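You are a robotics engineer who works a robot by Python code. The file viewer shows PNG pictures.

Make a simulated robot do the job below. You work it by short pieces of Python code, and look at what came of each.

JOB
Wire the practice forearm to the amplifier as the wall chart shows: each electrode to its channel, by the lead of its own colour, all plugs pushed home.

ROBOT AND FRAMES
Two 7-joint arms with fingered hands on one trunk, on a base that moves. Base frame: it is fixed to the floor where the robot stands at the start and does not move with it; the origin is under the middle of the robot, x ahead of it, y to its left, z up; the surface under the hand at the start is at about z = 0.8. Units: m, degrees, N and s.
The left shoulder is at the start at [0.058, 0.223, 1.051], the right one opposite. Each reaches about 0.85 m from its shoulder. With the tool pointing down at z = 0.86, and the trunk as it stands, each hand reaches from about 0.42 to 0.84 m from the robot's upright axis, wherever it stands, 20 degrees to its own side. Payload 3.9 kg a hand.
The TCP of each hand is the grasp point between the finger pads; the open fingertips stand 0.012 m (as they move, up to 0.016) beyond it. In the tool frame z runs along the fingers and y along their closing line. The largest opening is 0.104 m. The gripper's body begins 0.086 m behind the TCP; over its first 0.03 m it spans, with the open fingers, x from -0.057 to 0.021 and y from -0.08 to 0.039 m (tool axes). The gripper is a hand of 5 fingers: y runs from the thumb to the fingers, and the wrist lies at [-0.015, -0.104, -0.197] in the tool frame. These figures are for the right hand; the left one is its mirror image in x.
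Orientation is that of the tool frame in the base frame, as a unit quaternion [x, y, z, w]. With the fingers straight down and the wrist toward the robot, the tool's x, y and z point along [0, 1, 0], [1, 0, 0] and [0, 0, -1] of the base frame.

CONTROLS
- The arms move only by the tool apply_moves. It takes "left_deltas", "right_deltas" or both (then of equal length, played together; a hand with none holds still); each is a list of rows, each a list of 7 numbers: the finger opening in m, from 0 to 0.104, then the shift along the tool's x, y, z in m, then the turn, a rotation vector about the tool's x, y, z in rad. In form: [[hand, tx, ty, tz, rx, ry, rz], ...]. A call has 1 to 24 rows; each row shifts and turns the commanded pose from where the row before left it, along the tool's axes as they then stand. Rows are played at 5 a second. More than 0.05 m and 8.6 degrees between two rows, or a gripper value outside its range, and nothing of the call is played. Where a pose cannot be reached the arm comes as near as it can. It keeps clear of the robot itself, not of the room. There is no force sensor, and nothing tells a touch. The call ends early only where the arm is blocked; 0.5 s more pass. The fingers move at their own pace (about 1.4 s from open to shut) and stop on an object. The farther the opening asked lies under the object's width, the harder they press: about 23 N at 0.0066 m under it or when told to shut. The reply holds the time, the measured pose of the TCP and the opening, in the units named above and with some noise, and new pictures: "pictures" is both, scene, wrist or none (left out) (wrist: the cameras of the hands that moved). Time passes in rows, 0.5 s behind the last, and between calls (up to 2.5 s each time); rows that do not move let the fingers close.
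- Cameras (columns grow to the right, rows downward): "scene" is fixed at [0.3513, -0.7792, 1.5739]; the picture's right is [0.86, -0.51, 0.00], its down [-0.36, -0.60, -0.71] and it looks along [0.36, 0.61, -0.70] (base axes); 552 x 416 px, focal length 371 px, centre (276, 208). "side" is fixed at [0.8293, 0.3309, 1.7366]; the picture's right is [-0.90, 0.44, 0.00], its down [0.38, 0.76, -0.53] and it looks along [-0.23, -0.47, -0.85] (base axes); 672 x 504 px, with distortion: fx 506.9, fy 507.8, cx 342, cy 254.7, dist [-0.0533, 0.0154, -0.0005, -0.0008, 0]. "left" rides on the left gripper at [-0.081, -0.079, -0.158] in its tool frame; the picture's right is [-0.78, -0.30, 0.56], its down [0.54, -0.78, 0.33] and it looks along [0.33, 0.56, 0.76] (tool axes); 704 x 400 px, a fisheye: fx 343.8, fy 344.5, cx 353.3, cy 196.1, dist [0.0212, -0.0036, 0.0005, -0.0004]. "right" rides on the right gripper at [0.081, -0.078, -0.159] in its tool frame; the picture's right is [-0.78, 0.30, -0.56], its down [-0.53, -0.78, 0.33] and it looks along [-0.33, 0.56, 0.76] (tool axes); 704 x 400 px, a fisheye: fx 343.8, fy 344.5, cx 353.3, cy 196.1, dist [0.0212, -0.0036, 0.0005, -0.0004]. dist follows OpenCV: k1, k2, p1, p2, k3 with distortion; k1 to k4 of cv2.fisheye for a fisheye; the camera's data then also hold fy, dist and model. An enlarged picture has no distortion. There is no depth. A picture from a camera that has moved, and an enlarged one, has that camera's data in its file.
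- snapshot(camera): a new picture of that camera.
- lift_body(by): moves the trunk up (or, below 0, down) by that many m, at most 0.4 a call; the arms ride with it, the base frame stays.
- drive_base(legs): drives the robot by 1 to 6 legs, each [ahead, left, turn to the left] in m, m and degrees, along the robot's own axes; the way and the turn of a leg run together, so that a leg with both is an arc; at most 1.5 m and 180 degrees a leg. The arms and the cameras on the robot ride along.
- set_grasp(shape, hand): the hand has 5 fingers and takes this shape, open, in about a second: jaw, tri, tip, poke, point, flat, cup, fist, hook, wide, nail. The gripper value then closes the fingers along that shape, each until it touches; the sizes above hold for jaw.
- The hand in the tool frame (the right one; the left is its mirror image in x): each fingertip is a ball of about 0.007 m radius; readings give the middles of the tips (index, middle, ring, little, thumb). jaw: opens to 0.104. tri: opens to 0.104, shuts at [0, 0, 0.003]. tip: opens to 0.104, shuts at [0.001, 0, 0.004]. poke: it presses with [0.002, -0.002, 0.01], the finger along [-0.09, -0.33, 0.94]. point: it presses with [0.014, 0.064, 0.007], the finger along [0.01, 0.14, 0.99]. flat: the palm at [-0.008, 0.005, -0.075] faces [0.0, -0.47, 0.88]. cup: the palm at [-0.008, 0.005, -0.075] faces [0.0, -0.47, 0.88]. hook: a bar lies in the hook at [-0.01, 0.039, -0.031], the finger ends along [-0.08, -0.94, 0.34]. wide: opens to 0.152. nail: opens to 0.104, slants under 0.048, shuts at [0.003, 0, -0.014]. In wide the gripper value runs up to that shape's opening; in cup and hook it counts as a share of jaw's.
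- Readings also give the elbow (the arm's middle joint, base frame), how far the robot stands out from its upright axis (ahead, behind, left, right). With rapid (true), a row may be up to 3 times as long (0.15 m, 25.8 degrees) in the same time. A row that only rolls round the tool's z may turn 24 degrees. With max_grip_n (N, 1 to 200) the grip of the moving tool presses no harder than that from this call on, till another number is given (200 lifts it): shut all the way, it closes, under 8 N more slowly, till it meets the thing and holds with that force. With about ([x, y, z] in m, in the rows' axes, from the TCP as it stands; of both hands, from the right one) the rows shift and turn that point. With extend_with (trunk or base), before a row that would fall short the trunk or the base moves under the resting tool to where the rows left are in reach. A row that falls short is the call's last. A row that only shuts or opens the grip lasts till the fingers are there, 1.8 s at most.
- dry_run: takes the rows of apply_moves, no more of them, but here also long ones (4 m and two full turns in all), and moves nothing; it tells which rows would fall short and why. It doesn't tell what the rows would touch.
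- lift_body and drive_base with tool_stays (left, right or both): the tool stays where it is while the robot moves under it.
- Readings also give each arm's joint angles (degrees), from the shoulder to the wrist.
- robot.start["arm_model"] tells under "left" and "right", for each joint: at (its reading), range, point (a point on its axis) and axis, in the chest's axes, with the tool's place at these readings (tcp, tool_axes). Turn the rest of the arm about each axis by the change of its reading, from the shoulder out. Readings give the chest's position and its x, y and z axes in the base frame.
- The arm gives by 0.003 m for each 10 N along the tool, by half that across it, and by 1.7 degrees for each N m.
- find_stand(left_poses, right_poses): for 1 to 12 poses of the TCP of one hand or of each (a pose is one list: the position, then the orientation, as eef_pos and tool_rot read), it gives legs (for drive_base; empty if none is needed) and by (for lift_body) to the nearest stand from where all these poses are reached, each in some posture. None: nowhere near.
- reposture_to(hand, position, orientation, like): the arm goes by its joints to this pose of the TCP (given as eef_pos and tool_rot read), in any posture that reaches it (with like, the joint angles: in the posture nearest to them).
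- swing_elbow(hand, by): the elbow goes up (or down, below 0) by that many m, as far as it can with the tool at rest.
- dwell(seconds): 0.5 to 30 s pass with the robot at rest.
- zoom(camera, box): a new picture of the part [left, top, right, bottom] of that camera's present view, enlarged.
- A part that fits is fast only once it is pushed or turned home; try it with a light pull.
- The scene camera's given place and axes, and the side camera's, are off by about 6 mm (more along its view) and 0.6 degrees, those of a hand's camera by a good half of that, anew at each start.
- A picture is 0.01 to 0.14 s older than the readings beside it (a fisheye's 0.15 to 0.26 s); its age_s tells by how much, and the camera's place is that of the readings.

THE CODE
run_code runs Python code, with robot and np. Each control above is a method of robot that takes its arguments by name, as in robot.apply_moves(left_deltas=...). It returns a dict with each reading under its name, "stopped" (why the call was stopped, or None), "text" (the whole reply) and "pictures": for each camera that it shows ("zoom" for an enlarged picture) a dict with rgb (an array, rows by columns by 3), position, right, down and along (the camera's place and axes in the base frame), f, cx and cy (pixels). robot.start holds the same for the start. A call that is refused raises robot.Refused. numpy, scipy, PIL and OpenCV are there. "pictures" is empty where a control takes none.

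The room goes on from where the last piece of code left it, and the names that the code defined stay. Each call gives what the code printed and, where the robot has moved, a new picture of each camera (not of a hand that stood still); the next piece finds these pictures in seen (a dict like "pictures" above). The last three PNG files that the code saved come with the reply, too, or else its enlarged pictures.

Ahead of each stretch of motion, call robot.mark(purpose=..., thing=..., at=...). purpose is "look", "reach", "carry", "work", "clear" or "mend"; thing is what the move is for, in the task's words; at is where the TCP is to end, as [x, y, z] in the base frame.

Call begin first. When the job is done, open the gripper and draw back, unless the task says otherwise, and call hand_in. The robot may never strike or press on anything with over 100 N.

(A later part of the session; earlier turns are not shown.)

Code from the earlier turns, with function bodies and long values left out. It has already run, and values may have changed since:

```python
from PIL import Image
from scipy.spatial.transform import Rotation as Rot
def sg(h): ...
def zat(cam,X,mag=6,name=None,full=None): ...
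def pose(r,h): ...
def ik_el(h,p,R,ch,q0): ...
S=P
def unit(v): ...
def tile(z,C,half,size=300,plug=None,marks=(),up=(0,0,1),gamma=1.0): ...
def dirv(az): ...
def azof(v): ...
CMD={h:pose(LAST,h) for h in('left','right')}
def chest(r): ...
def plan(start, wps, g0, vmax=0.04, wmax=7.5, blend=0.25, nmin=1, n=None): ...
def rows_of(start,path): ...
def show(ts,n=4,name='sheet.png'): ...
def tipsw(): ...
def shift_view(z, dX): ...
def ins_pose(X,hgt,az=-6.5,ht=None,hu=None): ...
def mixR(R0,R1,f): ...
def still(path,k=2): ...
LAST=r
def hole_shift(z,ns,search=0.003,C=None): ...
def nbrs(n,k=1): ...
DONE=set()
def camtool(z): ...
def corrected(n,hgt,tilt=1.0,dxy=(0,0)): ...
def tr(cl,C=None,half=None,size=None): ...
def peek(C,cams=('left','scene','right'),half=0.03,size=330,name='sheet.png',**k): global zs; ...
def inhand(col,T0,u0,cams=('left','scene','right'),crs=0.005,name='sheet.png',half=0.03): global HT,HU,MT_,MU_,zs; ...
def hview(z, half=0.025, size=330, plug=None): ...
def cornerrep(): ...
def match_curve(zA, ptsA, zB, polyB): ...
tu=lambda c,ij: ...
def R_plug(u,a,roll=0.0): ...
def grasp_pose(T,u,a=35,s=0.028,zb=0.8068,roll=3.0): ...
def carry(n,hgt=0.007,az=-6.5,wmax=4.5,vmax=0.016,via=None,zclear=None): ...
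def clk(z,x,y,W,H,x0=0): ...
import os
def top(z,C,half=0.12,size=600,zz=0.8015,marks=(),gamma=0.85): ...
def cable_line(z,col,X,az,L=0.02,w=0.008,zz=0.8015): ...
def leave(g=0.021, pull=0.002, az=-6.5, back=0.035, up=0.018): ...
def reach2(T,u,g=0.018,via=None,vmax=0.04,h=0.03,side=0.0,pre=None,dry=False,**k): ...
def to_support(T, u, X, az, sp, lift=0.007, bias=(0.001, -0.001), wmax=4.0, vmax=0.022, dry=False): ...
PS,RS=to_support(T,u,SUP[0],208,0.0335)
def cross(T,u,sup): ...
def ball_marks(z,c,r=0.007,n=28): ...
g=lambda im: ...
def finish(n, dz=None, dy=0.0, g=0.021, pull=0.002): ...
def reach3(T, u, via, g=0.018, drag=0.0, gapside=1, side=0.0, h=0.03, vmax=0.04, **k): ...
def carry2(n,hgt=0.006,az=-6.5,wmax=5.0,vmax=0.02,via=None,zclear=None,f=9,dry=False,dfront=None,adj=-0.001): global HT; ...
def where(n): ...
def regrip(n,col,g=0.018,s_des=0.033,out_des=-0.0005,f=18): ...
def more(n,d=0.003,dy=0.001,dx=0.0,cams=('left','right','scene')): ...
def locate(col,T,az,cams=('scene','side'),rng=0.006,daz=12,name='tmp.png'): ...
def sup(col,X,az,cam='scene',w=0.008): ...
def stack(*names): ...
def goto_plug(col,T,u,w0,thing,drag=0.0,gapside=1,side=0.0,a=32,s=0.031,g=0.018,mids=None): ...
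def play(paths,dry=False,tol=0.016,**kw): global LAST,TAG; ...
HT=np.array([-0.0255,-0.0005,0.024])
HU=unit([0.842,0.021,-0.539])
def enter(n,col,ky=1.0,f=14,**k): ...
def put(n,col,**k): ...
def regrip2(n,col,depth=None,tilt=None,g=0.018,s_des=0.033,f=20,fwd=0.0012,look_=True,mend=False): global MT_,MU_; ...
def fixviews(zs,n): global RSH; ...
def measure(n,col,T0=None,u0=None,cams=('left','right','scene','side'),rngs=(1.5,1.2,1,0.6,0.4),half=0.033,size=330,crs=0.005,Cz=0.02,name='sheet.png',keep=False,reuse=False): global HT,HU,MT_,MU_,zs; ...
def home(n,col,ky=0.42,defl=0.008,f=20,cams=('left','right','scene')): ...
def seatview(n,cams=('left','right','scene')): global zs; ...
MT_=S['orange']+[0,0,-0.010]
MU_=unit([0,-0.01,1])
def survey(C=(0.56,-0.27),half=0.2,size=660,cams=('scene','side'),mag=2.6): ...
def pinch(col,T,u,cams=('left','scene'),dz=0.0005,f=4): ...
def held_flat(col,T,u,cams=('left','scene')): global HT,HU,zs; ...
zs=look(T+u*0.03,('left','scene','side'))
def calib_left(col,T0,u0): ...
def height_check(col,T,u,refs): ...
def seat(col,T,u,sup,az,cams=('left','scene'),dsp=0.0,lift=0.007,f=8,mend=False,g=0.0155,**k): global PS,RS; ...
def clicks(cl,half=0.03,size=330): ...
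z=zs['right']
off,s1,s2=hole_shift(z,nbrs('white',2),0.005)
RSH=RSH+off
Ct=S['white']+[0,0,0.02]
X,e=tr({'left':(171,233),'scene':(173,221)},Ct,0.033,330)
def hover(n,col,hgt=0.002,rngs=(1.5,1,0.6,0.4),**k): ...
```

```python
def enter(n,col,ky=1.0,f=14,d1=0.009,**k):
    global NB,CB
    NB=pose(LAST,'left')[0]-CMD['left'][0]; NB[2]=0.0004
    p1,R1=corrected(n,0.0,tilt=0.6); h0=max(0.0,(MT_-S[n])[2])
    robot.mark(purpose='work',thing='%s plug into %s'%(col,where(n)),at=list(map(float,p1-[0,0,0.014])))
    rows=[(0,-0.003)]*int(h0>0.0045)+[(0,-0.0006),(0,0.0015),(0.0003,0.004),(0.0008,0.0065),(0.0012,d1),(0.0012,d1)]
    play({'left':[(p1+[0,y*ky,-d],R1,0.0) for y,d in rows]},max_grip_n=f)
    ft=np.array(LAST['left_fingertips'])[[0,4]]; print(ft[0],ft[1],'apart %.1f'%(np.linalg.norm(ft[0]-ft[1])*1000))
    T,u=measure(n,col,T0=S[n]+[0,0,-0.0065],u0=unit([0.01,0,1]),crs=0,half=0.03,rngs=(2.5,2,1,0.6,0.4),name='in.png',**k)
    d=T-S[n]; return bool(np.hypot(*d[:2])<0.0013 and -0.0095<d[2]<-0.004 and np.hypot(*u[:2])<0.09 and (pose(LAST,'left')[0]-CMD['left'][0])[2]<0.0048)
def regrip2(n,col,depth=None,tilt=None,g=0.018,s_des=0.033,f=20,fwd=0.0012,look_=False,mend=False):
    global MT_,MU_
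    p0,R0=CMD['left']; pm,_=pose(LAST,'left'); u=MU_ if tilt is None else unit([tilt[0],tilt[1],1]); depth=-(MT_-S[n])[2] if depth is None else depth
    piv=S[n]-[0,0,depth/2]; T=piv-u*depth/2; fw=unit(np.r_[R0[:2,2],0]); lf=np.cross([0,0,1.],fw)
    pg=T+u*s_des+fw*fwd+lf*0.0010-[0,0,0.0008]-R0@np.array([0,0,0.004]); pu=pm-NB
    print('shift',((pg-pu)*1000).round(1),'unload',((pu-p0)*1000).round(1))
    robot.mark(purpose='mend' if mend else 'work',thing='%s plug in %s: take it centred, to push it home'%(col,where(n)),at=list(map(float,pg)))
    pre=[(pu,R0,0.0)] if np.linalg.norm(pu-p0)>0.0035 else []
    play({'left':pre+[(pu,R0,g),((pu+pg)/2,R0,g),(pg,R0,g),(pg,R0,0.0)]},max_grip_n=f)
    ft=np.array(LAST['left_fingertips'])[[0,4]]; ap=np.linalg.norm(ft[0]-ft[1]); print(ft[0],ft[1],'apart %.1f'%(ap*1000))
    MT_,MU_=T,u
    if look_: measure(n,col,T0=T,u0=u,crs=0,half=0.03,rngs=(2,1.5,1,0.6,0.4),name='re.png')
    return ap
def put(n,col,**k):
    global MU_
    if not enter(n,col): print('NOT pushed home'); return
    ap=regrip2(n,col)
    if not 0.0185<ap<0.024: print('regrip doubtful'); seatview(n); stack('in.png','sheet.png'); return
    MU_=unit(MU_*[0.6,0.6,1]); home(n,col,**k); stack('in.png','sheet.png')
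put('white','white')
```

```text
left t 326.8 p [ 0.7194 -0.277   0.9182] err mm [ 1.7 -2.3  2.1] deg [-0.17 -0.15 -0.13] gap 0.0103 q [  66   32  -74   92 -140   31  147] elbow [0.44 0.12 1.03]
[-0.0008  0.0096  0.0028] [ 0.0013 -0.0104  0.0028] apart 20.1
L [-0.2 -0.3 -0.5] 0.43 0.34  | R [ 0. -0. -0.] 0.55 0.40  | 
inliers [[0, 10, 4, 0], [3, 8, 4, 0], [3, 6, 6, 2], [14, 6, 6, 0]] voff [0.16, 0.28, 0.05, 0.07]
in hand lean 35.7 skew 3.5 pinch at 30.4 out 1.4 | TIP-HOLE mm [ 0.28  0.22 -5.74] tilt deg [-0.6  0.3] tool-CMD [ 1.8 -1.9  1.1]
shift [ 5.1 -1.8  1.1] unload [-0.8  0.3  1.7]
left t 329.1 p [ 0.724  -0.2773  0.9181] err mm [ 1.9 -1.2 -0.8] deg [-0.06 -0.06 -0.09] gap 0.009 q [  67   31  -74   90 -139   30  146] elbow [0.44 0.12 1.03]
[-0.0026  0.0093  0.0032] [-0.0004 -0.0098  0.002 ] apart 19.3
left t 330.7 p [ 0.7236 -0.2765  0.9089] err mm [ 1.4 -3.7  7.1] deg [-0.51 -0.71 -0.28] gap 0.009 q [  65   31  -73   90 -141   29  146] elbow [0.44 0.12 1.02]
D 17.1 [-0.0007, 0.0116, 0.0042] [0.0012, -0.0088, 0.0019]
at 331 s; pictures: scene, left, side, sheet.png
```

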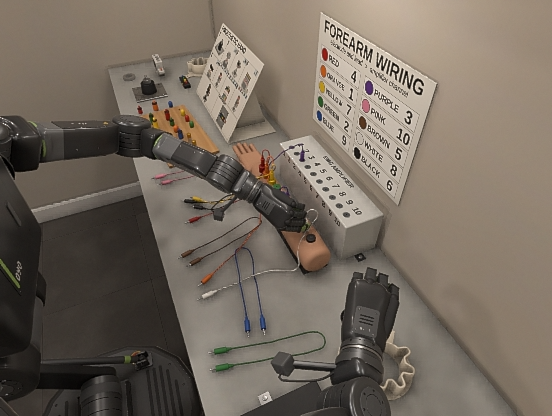

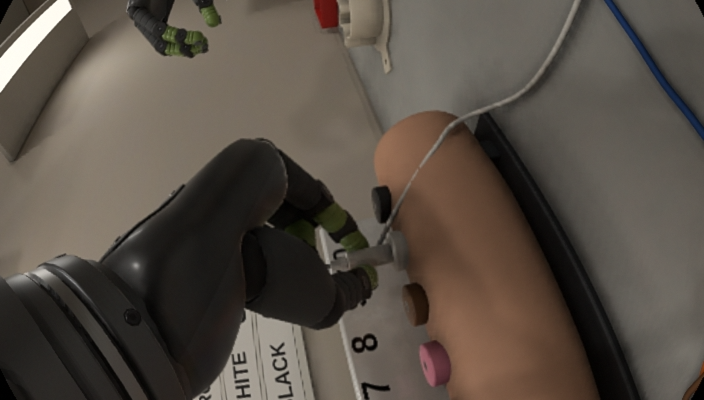

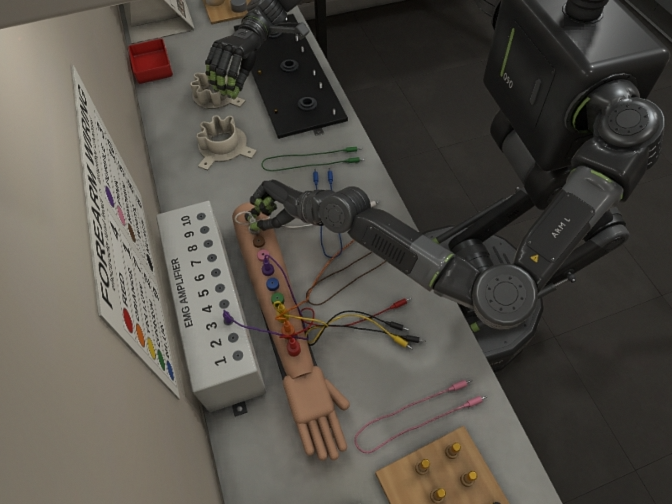

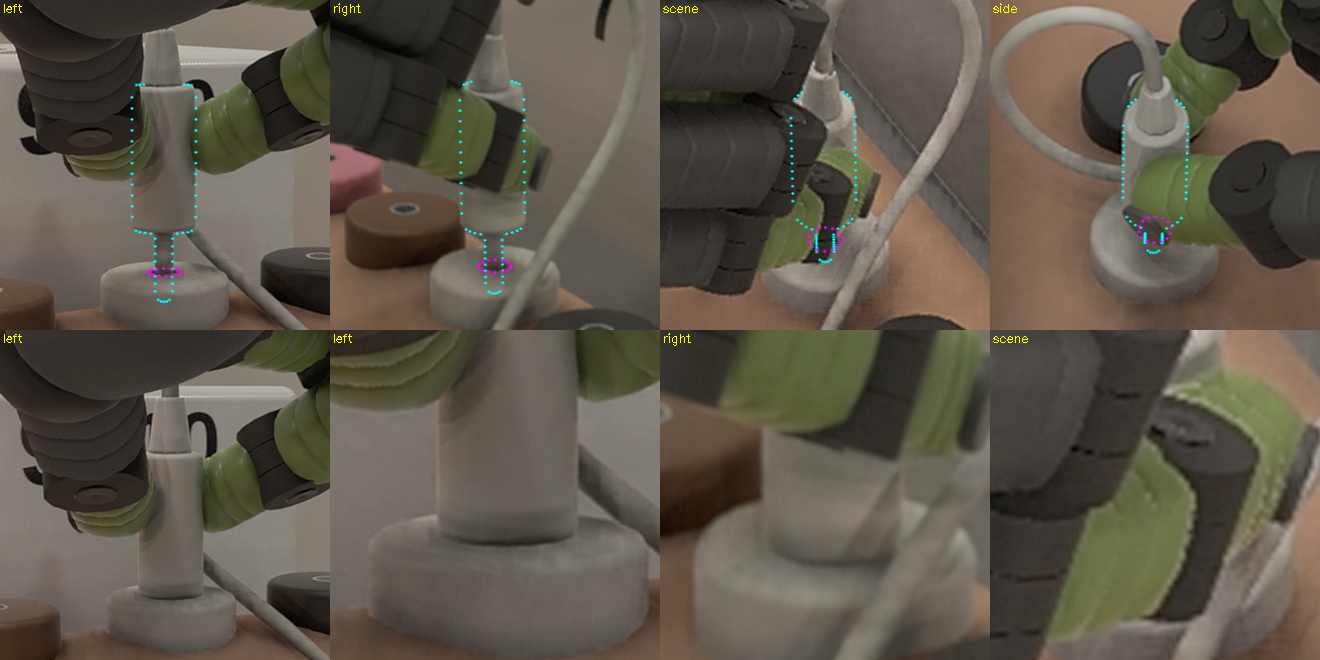

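```python
T,u=locate('blue',S['blB'],250)
survey(C=(0.56,-0.30),half=0.17,size=560); stack('sheet.png','tmp.png')
pg,Rg=grasp_pose(T,u,a=32,s=0.031); R0=CMD['left'][1]; p0=CMD['left'][0]+[0,0,0.007]
w0=(p0-dirv(-6.5)*0.035+[0,0,0.018],R0,0.018)
path=reach2(T,u,via=[w0,(np.array([0.59,-0.34,0.935]),mixR(R0,Rg,0.5),0.018)],a=32,s=0.031,dry=True)
r=play({'left':path},dry=True)
q,e,el=ik_el('left',pg,Rg,chest(LAST),LAST['left_joint angles']); print(q.round(0),e,el)
q,e,el=ik_el('left',pg,Rg,chest(LAST),[100,30,-134,96,20,-20,150]); print(q.round(0),e,el)
```

```text
lying blue tip [ 0.4862 -0.4225  0.8053] az 247.2 score 1.54 [[16, 2, 4, 1], [12, 16, 8, 5]] [0.1, 0.1]
DRY 23 left hand would fall short: row 11, 12, 13, 14, 15, 16, 17, 18 (row 11: joint 5, 7 at its end (1 is at the shoulder); short by 0.015 m and 6.0 degrees; another posture of the arm reaches the last pose; with extend_with the robot looks for a place from which the rows are in reach)
left fingertips at the last pose, as now bent (base frame): [[0.511, -0.4, 0.806], [0.517, -0.359, 0.856], [0.522, -0.341, 0.853], [0.525, -0.329, 0.85], [0.494, -0.39, 0.808]]
[ 105.   -1. -142.   99.    9.  -27.  169.] 5.603323378759602e-12 [ 0.47   -0.0595  1.2123]
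[  98.    6. -132.   99.   20.  -30.  146.] 2.4535896566111053e-09 [ 0.4809 -0.0202  1.1742]
at 331 s; pictures: scene, side, sheet.png
```

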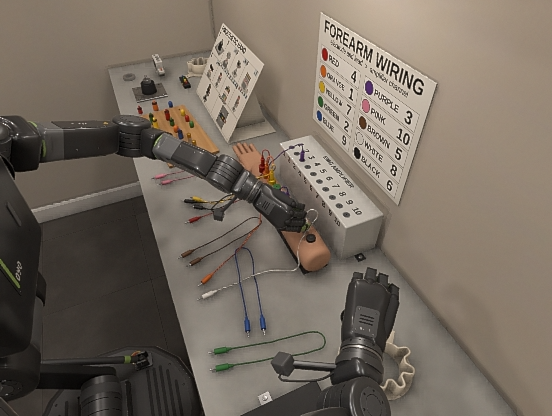

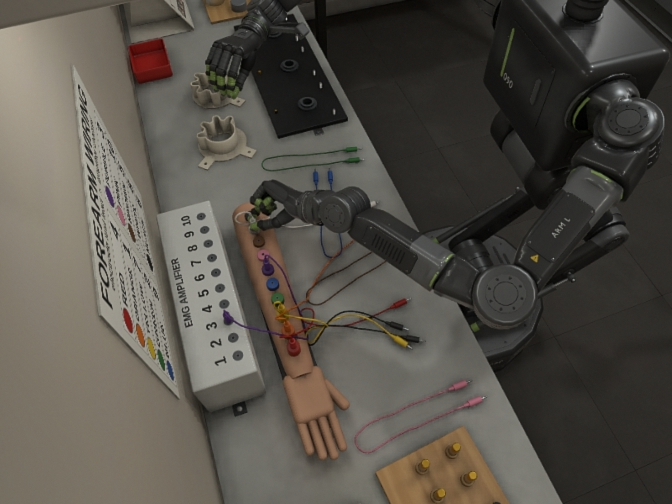

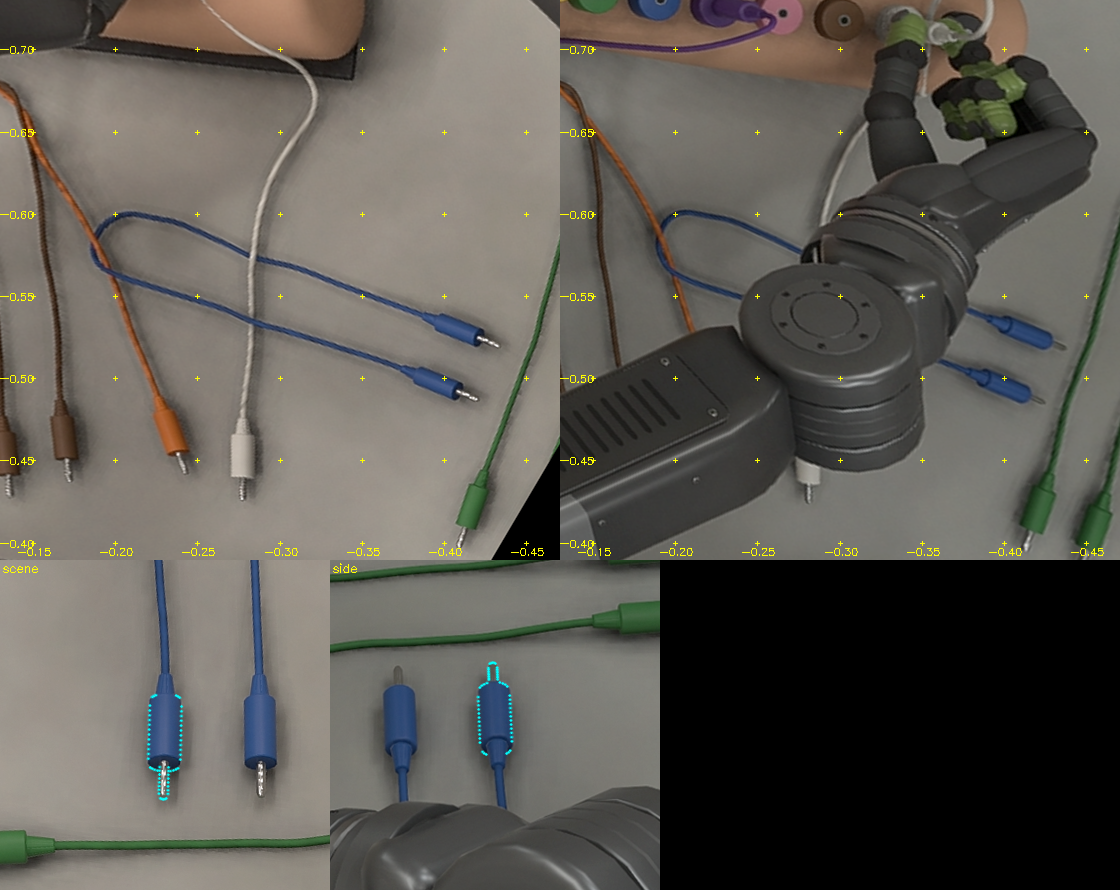

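```python
def dry(poses):
    t=robot.dry_run(left_deltas=rows_of(CMD['left'],[(np.asarray(p,float),R,0.018) for p,R in poses]))['text']; print(t.split('left fingertips')[0][:500]); return t.startswith('every row')
RP=lambda az,a=32: R_plug(-dirv(az),a,3)
p1,R1=ins_pose(S['blue'],0.006,ht=np.array([-0.025,-0.001,0.023]),hu=unit([0.83,0.03,-0.55]))
base=[w0[:2],((0.60,-0.29,0.935),mixR(R0,RP(185),0.6)),((0.53,-0.33,0.89),RP(195)),((0.505,-0.375,0.865),RP(225)),(pg+[0,0,0.04],Rg),(pg,Rg)]
back=[(pg+[0,0,0.015],Rg),((0.53,-0.281,0.822),RP(220)),((0.53,-0.281,0.81),RP(220)),((0.56,-0.24,0.87),mixR(RP(190),R1,0.2)),((0.62,-0.18,0.93),mixR(RP(185),R1,0.65)),(p1+[-0.06,0.007,0.03],R1),(p1,R1)]
dry(base); dry(base+back)
```

```text
every row is in reach

left hand would fall short: row 12 (row 12: joint 3 at its end (1 is at the shoulder); short by 0.073 m and 29.0 degrees; another posture of the arm reaches the last pose; with extend_with the robot looks for a place from which the rows are in reach)
at 331 s; pictures: scene, side
```

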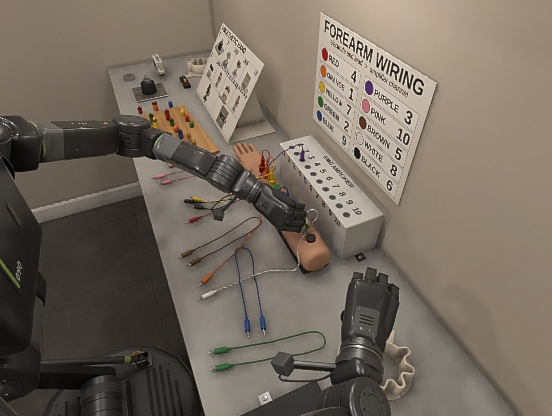

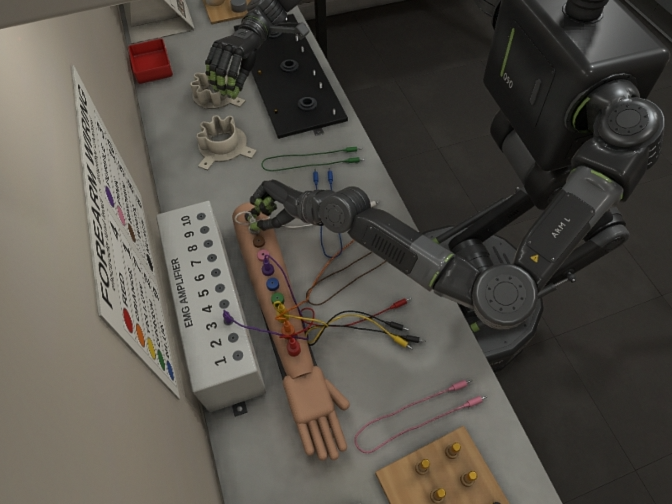

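```python
for az1,az2,k in ((175,170,0.55),(165,160,0.55),(180,150,0.5)):
    back=[(pg+[0,0,0.015],Rg),((0.53,-0.281,0.822),RP(220)),((0.53,-0.281,0.81),RP(220)),((0.555,-0.24,0.86),RP(az1)),((0.62,-0.18,0.93),mixR(RP(az2),R1,k)),(p1+[-0.06,0.007,0.03],R1),(p1,R1)]
    print(az1,az2); dry(base+back)
Image.fromarray(np.zeros((8,8,3),np.uint8)).save('sheet.png')
```

```text
175 170
every row is in reach

165 160
every row is in reach

180 150
every row is in reach
at 331 s; pictures: scene, side, sheet.png
```

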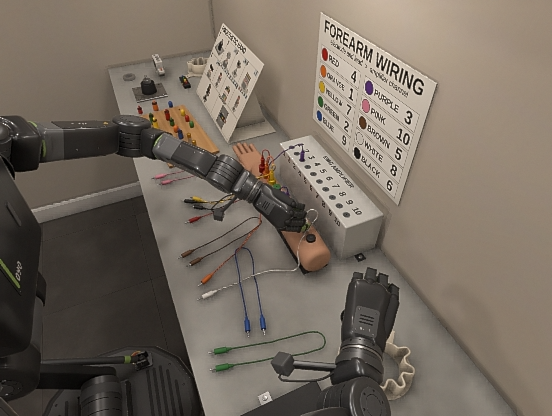

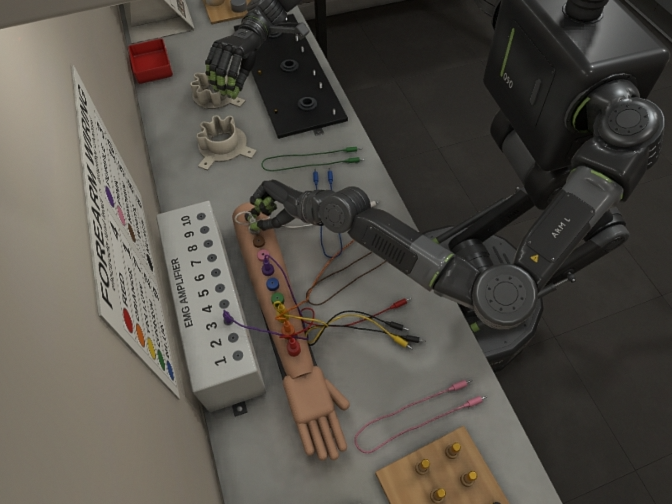

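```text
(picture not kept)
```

```python
def finish(n,dy=0.002,g=0.018,pull=0.002,az=-6.5):
    p0,R0=CMD['left']; pm,_=pose(LAST,'left'); dz=pm[2]-p0[2]-0.0006
    pn=p0+[0,-dy,dz]; robot.mark(purpose='work',thing='plug in %s: light pull'%where(n),at=list(map(float,pn)))
    play({'left':[((p0+pn)/2,R0,0.0),(pn+[0,0,pull*0.5],R0,0.0),(pn+[0,0,pull],R0,0.0),(pn+[0,0,pull],R0,0.0),(pn,R0,g),(pn,R0,g)]},max_grip_n=12)
    DONE.add(n)
    return (pn-dirv(az)*0.035+[0,0,0.018],R0,g)
BI=np.array([0.0008,-0.0018,0])
SUP=sup('white',(0.527,-0.281),-3)
w0=finish('white')
pg,Rg=grasp_pose(T,u,a=32,s=0.031); R0=CMD['left'][1]
robot.mark(purpose='reach',thing='blue lead, first plug',at=list(map(float,pg)))
via=[w0,(np.array((0.60,-0.29,0.935)),mixR(R0,RP(185),0.6),0.018),(np.array((0.53,-0.33,0.89)),RP(195),0.018),(np.array((0.505,-0.375,0.865)),RP(225),0.018)]
reach3(T-BI,u,via,a=32,s=0.031,h=0.022)
T,u=pinch('blue',T,u)
```

```text
cable white scene [ 0.527  -0.281   0.8015] az -3 score 0.52
left t 332.4 p [ 0.7242 -0.276   0.9076] err mm [ 2.  -1.2 -0.7] deg [ 0.1   0.03 -0.14] gap 0.0154 q [  65   31  -73   90 -140   30  145] elbow [0.44 0.12 1.03]
left t 339.0 p [ 0.5029 -0.393   0.8116] err mm [ 3.5 -2.7  2.2] deg [-0.05 -0.26 -0.08] gap 0.0188 q [ 101    3 -136   99   15  -29  156] elbow [ 0.48 -0.03  1.2 ]
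27 tips z [0.8079 0.8093] mid - plug [ 3.3 -2.4  3.4]
left t 340.3 p [ 0.5039 -0.3927  0.8115] err mm [ 4.5 -2.4  2.6] deg [ 0.06 -0.29  0.17] gap 0.0139 q [ 100    4 -136   99   16  -29  155] elbow [ 0.48 -0.03  1.2 ]
Traceback (most recent call last):
  File "code144", line 9, in held_flat
    T,u,q=fit_plug(zz,T,u,col,rngs=(2,1.5,1,0.6,0.4),lying=ZL,voff=[{'left':1.5,'right':0.7,'scene':0.15,'side':0.15}[c] for c in zs])
          ~~~~~~~~^^^^^^^^^^^^^^^^^^^^^^^^^^^^^^^^^^^^^^^^^^^^^^^^^^^^^^^^^^^^^^^^^^^^^^^^^^^^^^^^^^^^^^^^^^^^^^^^^^^^^^^^^^^^^^^^^^^^
  File "code36", line 10, in fit_plug
    E=[find_edges(z,T+off[i],u,col,rng) for i,z in enumerate(zs)]
       ~~~~~~~~~~^^^^^^^^^^^^^^^^^^^^^^
  File "code17", line 46, in find_edges
    o,_=cpose(z); Pp,N,K=plug_edges(T,u,o)
                         ~~~~~~~~~~^^^^^^^
  File "code17", line 23, in plug_edges
    for k in(-1,1): Pp.append(T+u*s_+k*n*RP);N.append(k*n);K.append(1)
                                     ~~~^~~
TypeError: unsupported operand type(s) for *: 'float' and 'function'
at 340 s; pictures: scene, left, side, 1289_zoom.png, 1296_zoom.png, 1298_zoom.png
```

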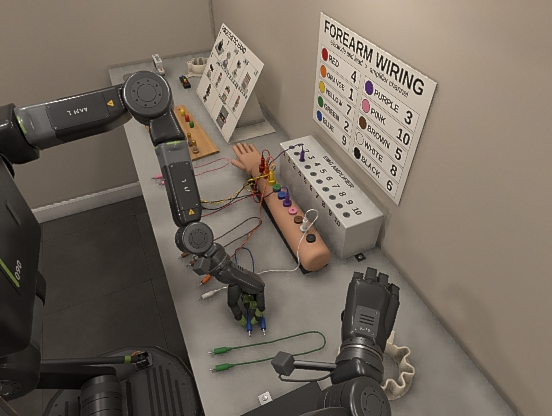

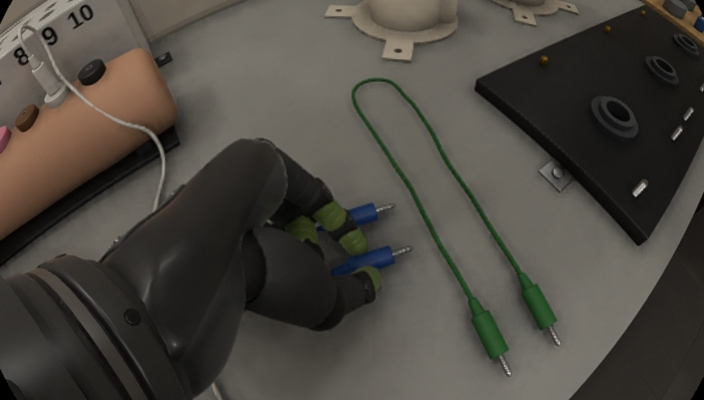

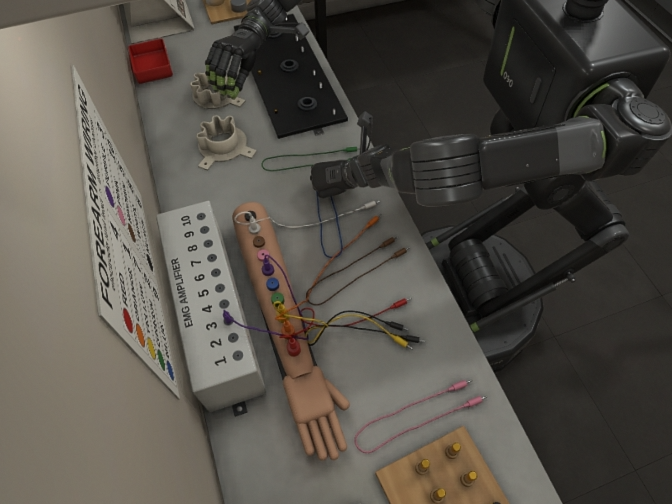

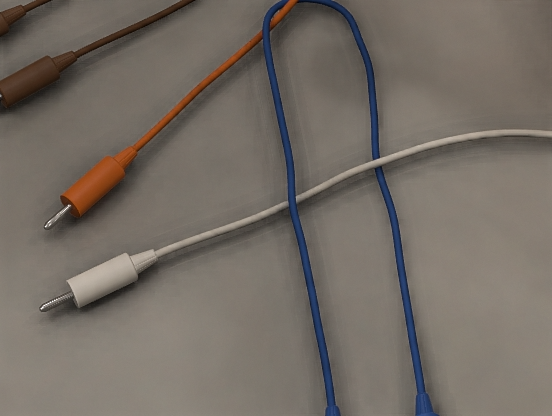

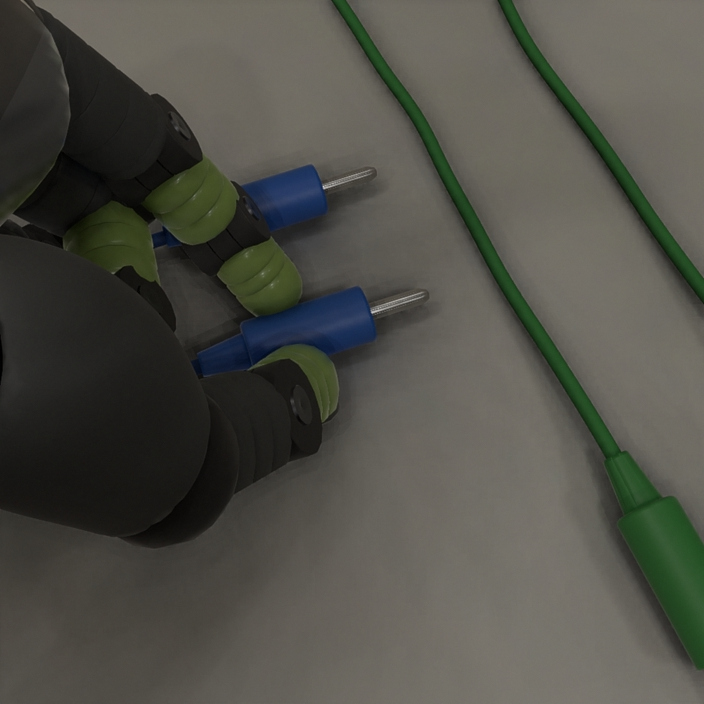

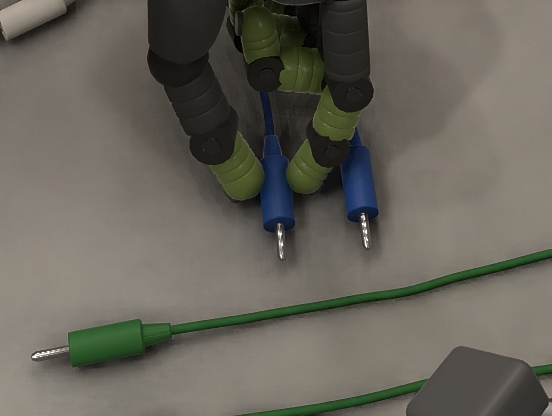

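```python
RK=RP; RP=0.0016
def seat(col,T,u,sup,az,cams=('left','scene'),dsp=0.0,lift=0.007,f=1.2,mend=False,**k):
    global PS,RS
    sp=min(0.0315,(tipsw().mean(0)-T)@u+dsp)
    robot.mark(purpose='mend' if mend else 'carry',thing='%s plug onto a cable, to seat the pinch'%col,at=list(map(float,sup[0]+[0,0,0.01])))
    p0,R0=CMD['left']; pm,_=pose(LAST,'left'); D=Rot.from_rotvec([0,0,np.radians((az-azof(-u)+180)%360-180)]).as_matrix(); b=k.get('bias',(0.001,-0.0012))
    PS=np.asarray(sup[0])+D@(pm-(T+u*sp))-[b[0],b[1],0]; PS[2]=k.get('z',p0[2]); RS=D@R0; up=np.array([0,0,lift+0.002]); lo=np.array([0,0,0.009]); zz=np.array([0,0,1.])
    path=[(p0+lo*0.6,R0,0.0)]+plan((p0+lo*0.6,R0),[(p0+(PS-p0)*0.12+up,mixR(R0,RS,0.12)),(p0+(PS-p0)*0.9+up,mixR(R0,RS,0.9)),(PS+lo,RS)],0.0,vmax=k.get('vmax',0.022),wmax=k.get('wmax',4.5))
    t=robot.dry_run(left_deltas=rows_of(CMD['left'],[path[len(path)//3],path[-1],(PS,RS,0.0)]))['text']
    if not t.startswith('every row'): print(t); raise RuntimeError('reach')
    play({'left':path})
    # check where the plug crosses the cable, and correct it on the way down
    p,R=pose(LAST,'left'); T,u=inhand(col,p+R@HT,R@HU,cams=cams,crs=0.003,name='hov.png'); sc=cross(T,u,sup); s0=(tipsw().mean(0)-T)@u
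    n=dirv(sup[1]+90); e=((T+u*min(0.0315,s0+dsp))-sup[0])@n; print('off the cable by %.1f'%(e*1000))
    if abs(e)>0.005 or not 0.024<s0<0.037: raise RuntimeError('check')
    PS=PS-n*e*0.8
    robot.mark(purpose='work',thing='%s plug: seat the pinch round its middle'%col,at=list(map(float,PS)))
    play({'left':[(PS+zz*dz,RS,0.0) for dz in (0.0065,0.004,0.0018,-0.0002,-0.001)]},max_grip_n=f)
    print(LAST['left_fingertips'][0],LAST['left_fingertips'][4],'z',tipsw()[:,2].round(4))
    p,R=pose(LAST,'left'); u=unit(R@HU+[0,0,0.03]); C=p+R@(HT+HU*0.031)+[0,0,0.002]
    T,u=inhand(col,C-u*0.031,u,cams=cams,crs=0.003); cross(T,u,sup); stack('hov.png','sheet.png'); return T,u
T,u=held_flat('blue',T,u); os.rename('sheet.png','tmp.png')
T,u=seat('blue',T,u,SUP,221,lift=0.012,bias=(0.002,-0.0012)); stack('tmp.png','sheet.png')
```

```text
[[15, 0, 10, 5], [12, 8, 5, 3]] T [ 0.4908 -0.4226  0.8054] az 248.6 pinch at 31.4 off [ 2.  -0.3  3.3] apart 21.9 z [0.8087 0.8109]
left t 342.5 p [ 0.5298 -0.2806  0.8179] err mm [ 2.1 -1.5  0. ] deg [0.22 0.11 0.12] gap 0.0121 q [ 104   22 -140   94    9    9  130] elbow [0.48 0.07 1.2 ]
[[16, 5, 10, 5], [9, 11, 0, 0]] voff [0.4, 0.0]
in hand [-23.6   2.6  27.4] [ 0.842 -0.023 -0.539] lean 32.6 pinch at 33.2 off [4.8 1.2 7.5] tips apart 23.2
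crossing at s=31.3, height there 6.3, pitch 0.8
off the cable by 0.2
left t 343.9 p [ 0.5303 -0.2804  0.812 ] err mm [ 2.6 -1.2  4.1] deg [-0.09 -0.    0.22] gap 0.0102 q [ 102   22 -139   93    9    9  129] elbow [0.48 0.07 1.19]
[-0.0011, 0.0114, 0.0044] [-0.0018, -0.012, 0.0027] z [0.8083 0.8113]
[[17, 15, 8, 0], [13, 7, 2, 1]] voff [0.7, 0.0]
in hand [-26.7  -0.4  22.5] [ 0.864 -0.001 -0.504] lean 30.3 pinch at 31.4 off [ 1.8 -0.2  3.1] tips apart 23.5
crossing at s=35.0, height there 6.1, pitch -1.8
at 344 s; pictures: scene, left, side, sheet.png
```

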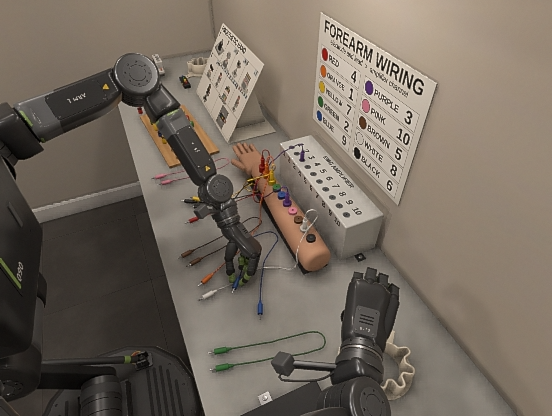

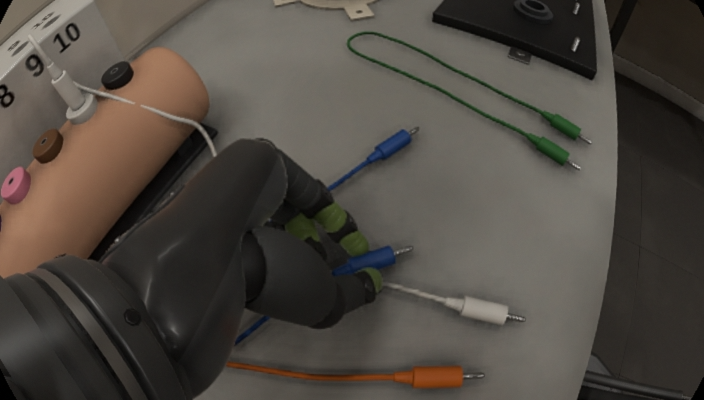

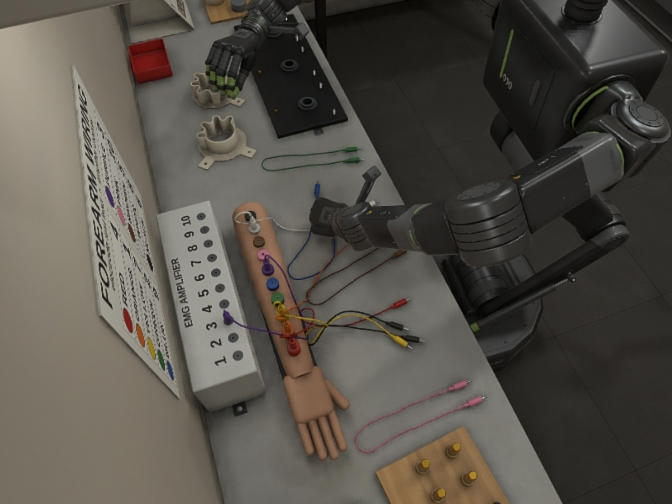

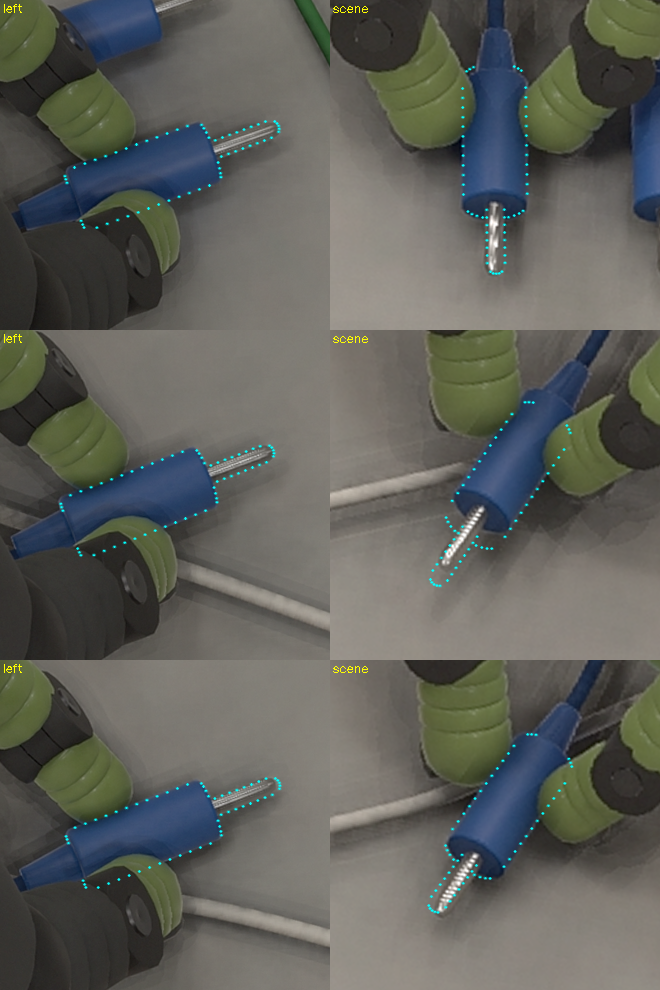

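```python
def tiles_at(C,cams=('scene','side','right'),half=0.06,size=440,marks=()):
    global zs
    zs={c:zat(c,C,4 if c=='right' else 5) for c in cams}; show([tile(z,C,half,size,gamma=0.75,marks=marks) for z in zs.values()],3)
tiles_at(S['blue']+[-0.01,0,0.015],marks=[np.array([S['blue']+[0,0,h] for h in np.arange(0,0.06,0.01)])])
```

```text
at 344 s; pictures: sheet.png
```

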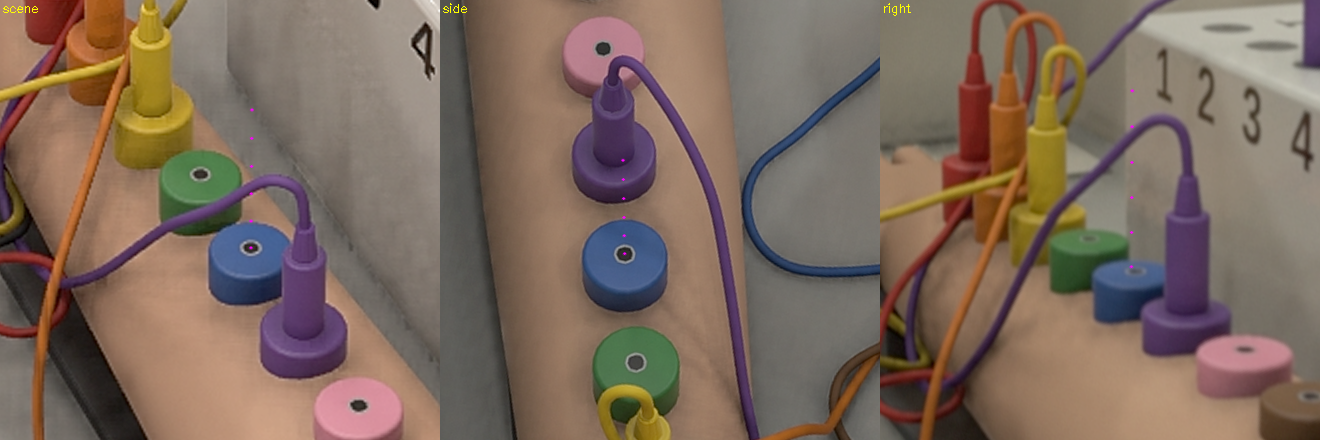

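```python
p1,R1=ins_pose(S['blue'],0.006)
carry2('blue',adj=-0.0005,zclear=p1[2]+0.035,via=[(np.array((0.555,-0.24,0.86)),RK(180)),(np.array((0.62,-0.18,0.93)),mixR(RK(170),R1,0.55))],wmax=5.5)
T,u=measure('blue','blue',crs=0.004,half=0.033)
```

```text
left t 351.6 p [ 0.7362 -0.1433  0.9301] err mm [ 1.8 -1.  -0.4] deg [ 0.04  0.01 -0.07] gap 0.0083 q [  80   51  -93   98 -138   15  151] elbow [0.41 0.22 1.11]
34 [-0.0011, 0.0114, 0.0044] [-0.0005, -0.0107, 0.0026]
L [-0.5 -0.4 -1.2] 0.50 0.36  | R [ 1.7 -0.6  0.9] 0.38 0.27  | 
inliers [[13, 16, 10, 5], [4, 13, 6, 5], [2, 7, 0, 1], [7, 6, 0, 3]] voff [0.05, 0.29, 0.03, 0.01]
in hand lean 30.5 skew 2.8 pinch at 32.3 out 4.4 | TIP-HOLE mm [2.77 0.29 6.64] tilt deg [-0.6 -2.7] tool-CMD [ 0.1 -0.1  0.5]
at 352 s; pictures: scene, left, side, sheet.png
```

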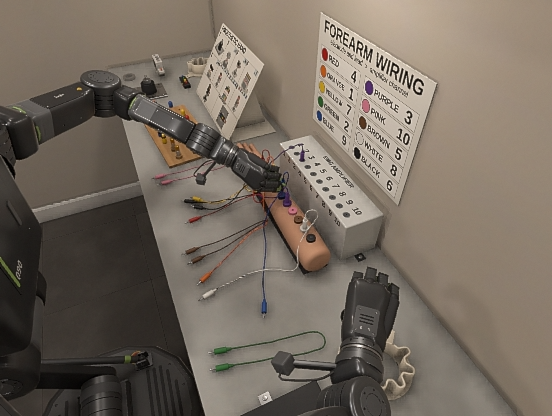

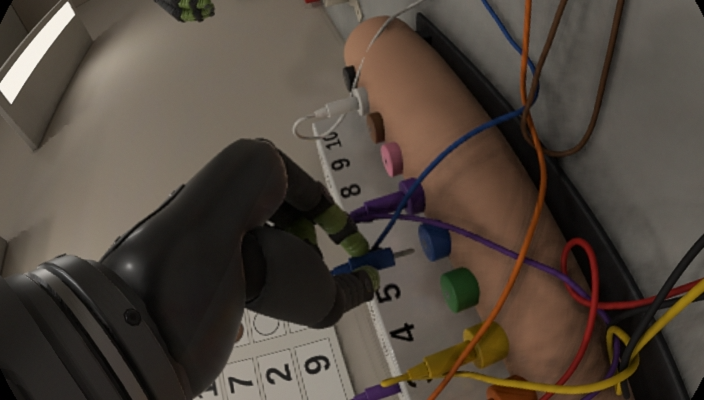

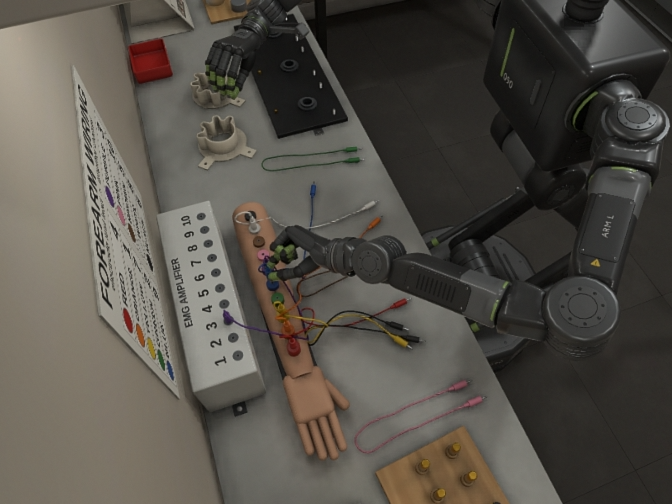

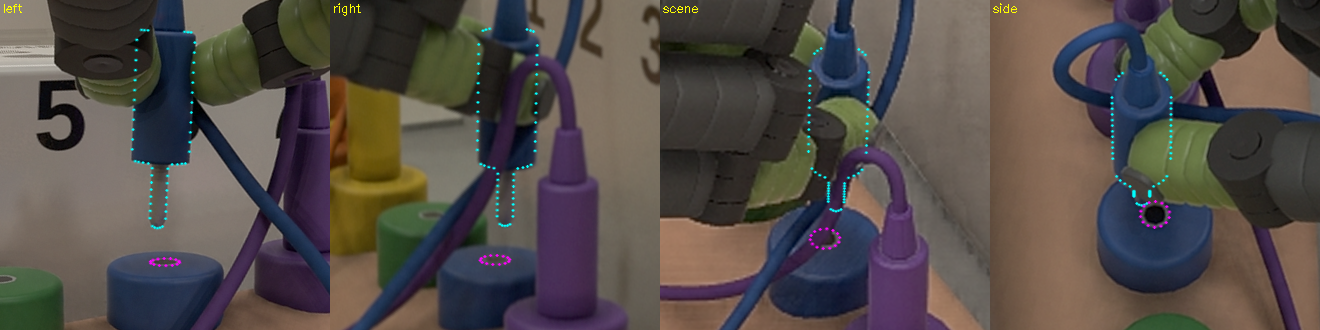

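```python
def aligned(n): 
    d=MT_-S[n]; return bool(np.hypot(*d[:2])<0.0013 and 0.0003<d[2]<0.0045 and np.hypot(*MU_[:2])<0.05)
def hp(n,col,**k):
    hover(n,col,hgt=0.002,name='hov.png')
    if not aligned(n): print('not aligned'); return
    put(n,col,**k)
    if os.path.exists('in.png'): stack('hov.png','in.png')
    else: stack('hov.png','sheet.png')
hp('blue','blue')
```

```text
left t 353.7 p [ 0.7332 -0.1425  0.9262] err mm [ 1.3 -1.5  0.3] deg [ 0.32 -0.05 -0.01] gap 0.0082 q [  74   52  -87   98 -134   15  145] elbow [0.4  0.22 1.09]
L [-0.8 -1.5 -0. ] 0.39 0.31  | R [ 0.7 -0.2  0.6] 0.31 0.24  | 
inliers [[12, 16, 9, 5], [3, 16, 5, 5], [4, 10, 0, 5], [6, 4, 5, 4]] voff [0.1, 0.39, 0.03, 0.01]
in hand lean 30.1 skew 2.9 pinch at 32.2 out 3.6 | TIP-HOLE mm [-0.27  0.41  1.62] tilt deg [ 0.4 -0.6] tool-CMD [ 0.9 -0.5 -0. ]
left t 355.6 p [ 0.7336 -0.1426  0.9163] err mm [ 1.5 -2.6  1. ] deg [0.08 0.1  0.07] gap 0.001 q [  70   52  -83   97 -134   14  142] elbow [0.4  0.22 1.08]
[-0.002   0.0053  0.0036] [ 0.0006 -0.0089  0.003 ] apart 14.4
L [ 0.6  2.1 -3.4] 0.25 0.24 NO | R [ 0.3 -0.1  0.3] 0.30 0.24  | 
inliers [[8, 15, 8, 0], [0, 5, 4, 0], [0, 9, 1, 0], [0, 8, 0, 0]] voff [0.25, 0.16, 0.02, 0.0]
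in hand lean 24.0 skew -4.7 pinch at 26.4 out 8.7 | TIP-HOLE mm [-0.23 -0.89 -3.9 ] tilt deg [7.  6.9] tool-CMD [-1.5 -1.5  0.3]
NOT pushed home
at 357 s; pictures: scene, left, side, sheet.png
```

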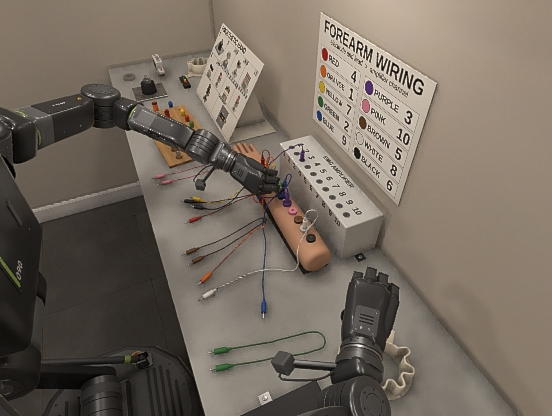

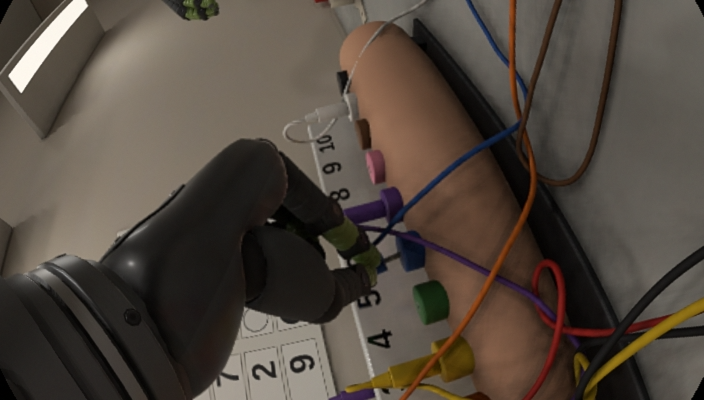

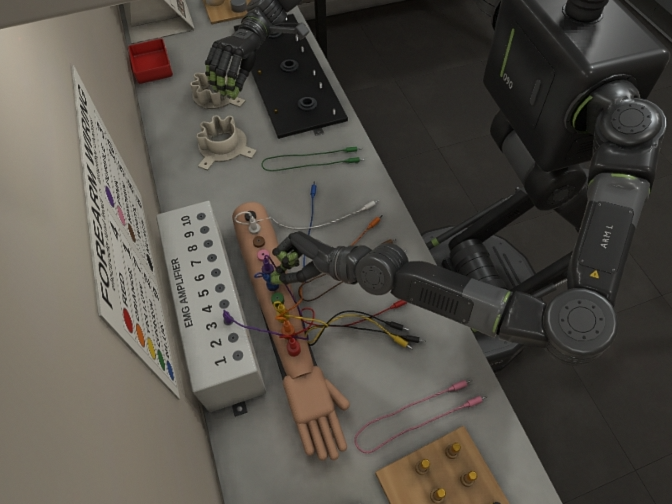

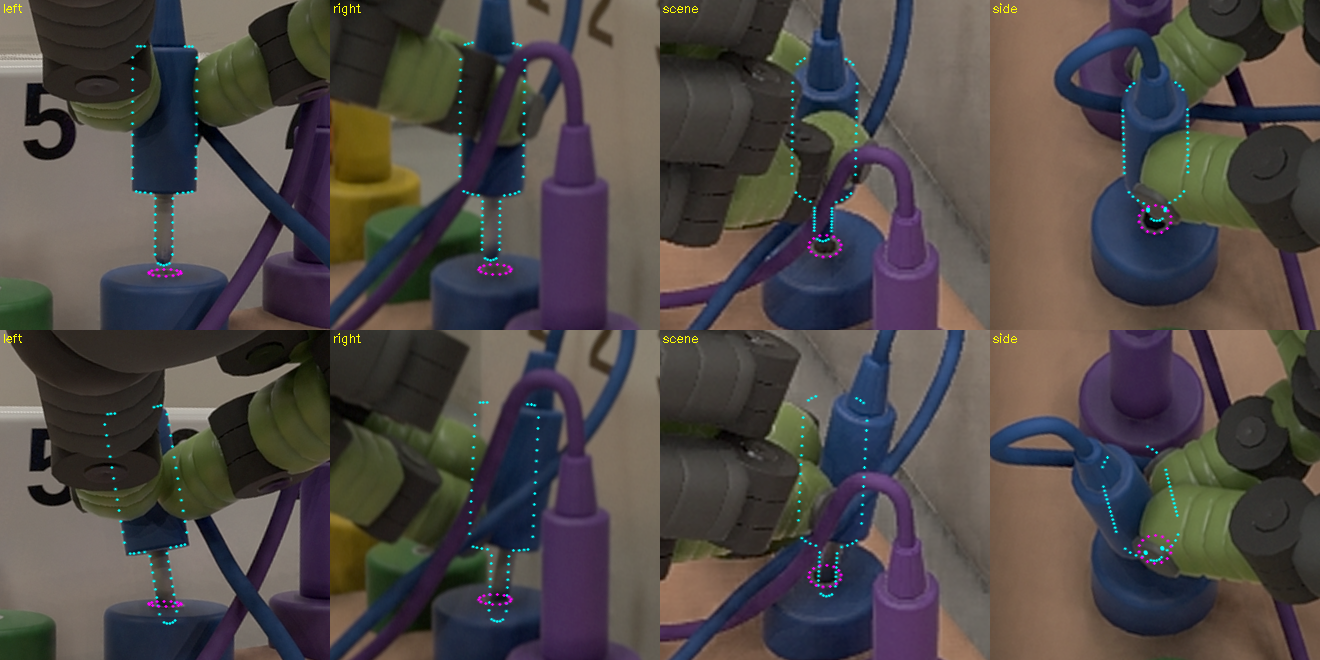

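```python
u0=unit([0.25,0.03,1]); T0=S['blue']-[0,0,0.0015]-u0*0.0018
T,u=measure('blue','blue',T0=T0,u0=u0,crs=0,half=0.033,size=480,rngs=(1.5,1,0.6,0.4),keep=True)
```

```text
L [-0.9 -0.6 -3.4] 0.25 0.24 NO | R [ 0.2 -0.   0.2] 0.31 0.25  | 
inliers [[0, 10, 4, 4], [8, 2, 6, 1], [8, 11, 2, 0], [8, 8, 6, 3]] voff [0.88, 0.24, 0.03, 0.01]
in hand lean 14.1 skew -4.7 pinch at 23.0 out 11.3 | TIP-HOLE mm [-1.83 -1.3  -3.12] tilt deg [16.7  5.7] tool-CMD [-1.7 -1.4 -1. ]
at 357 s; pictures: sheet.png
```

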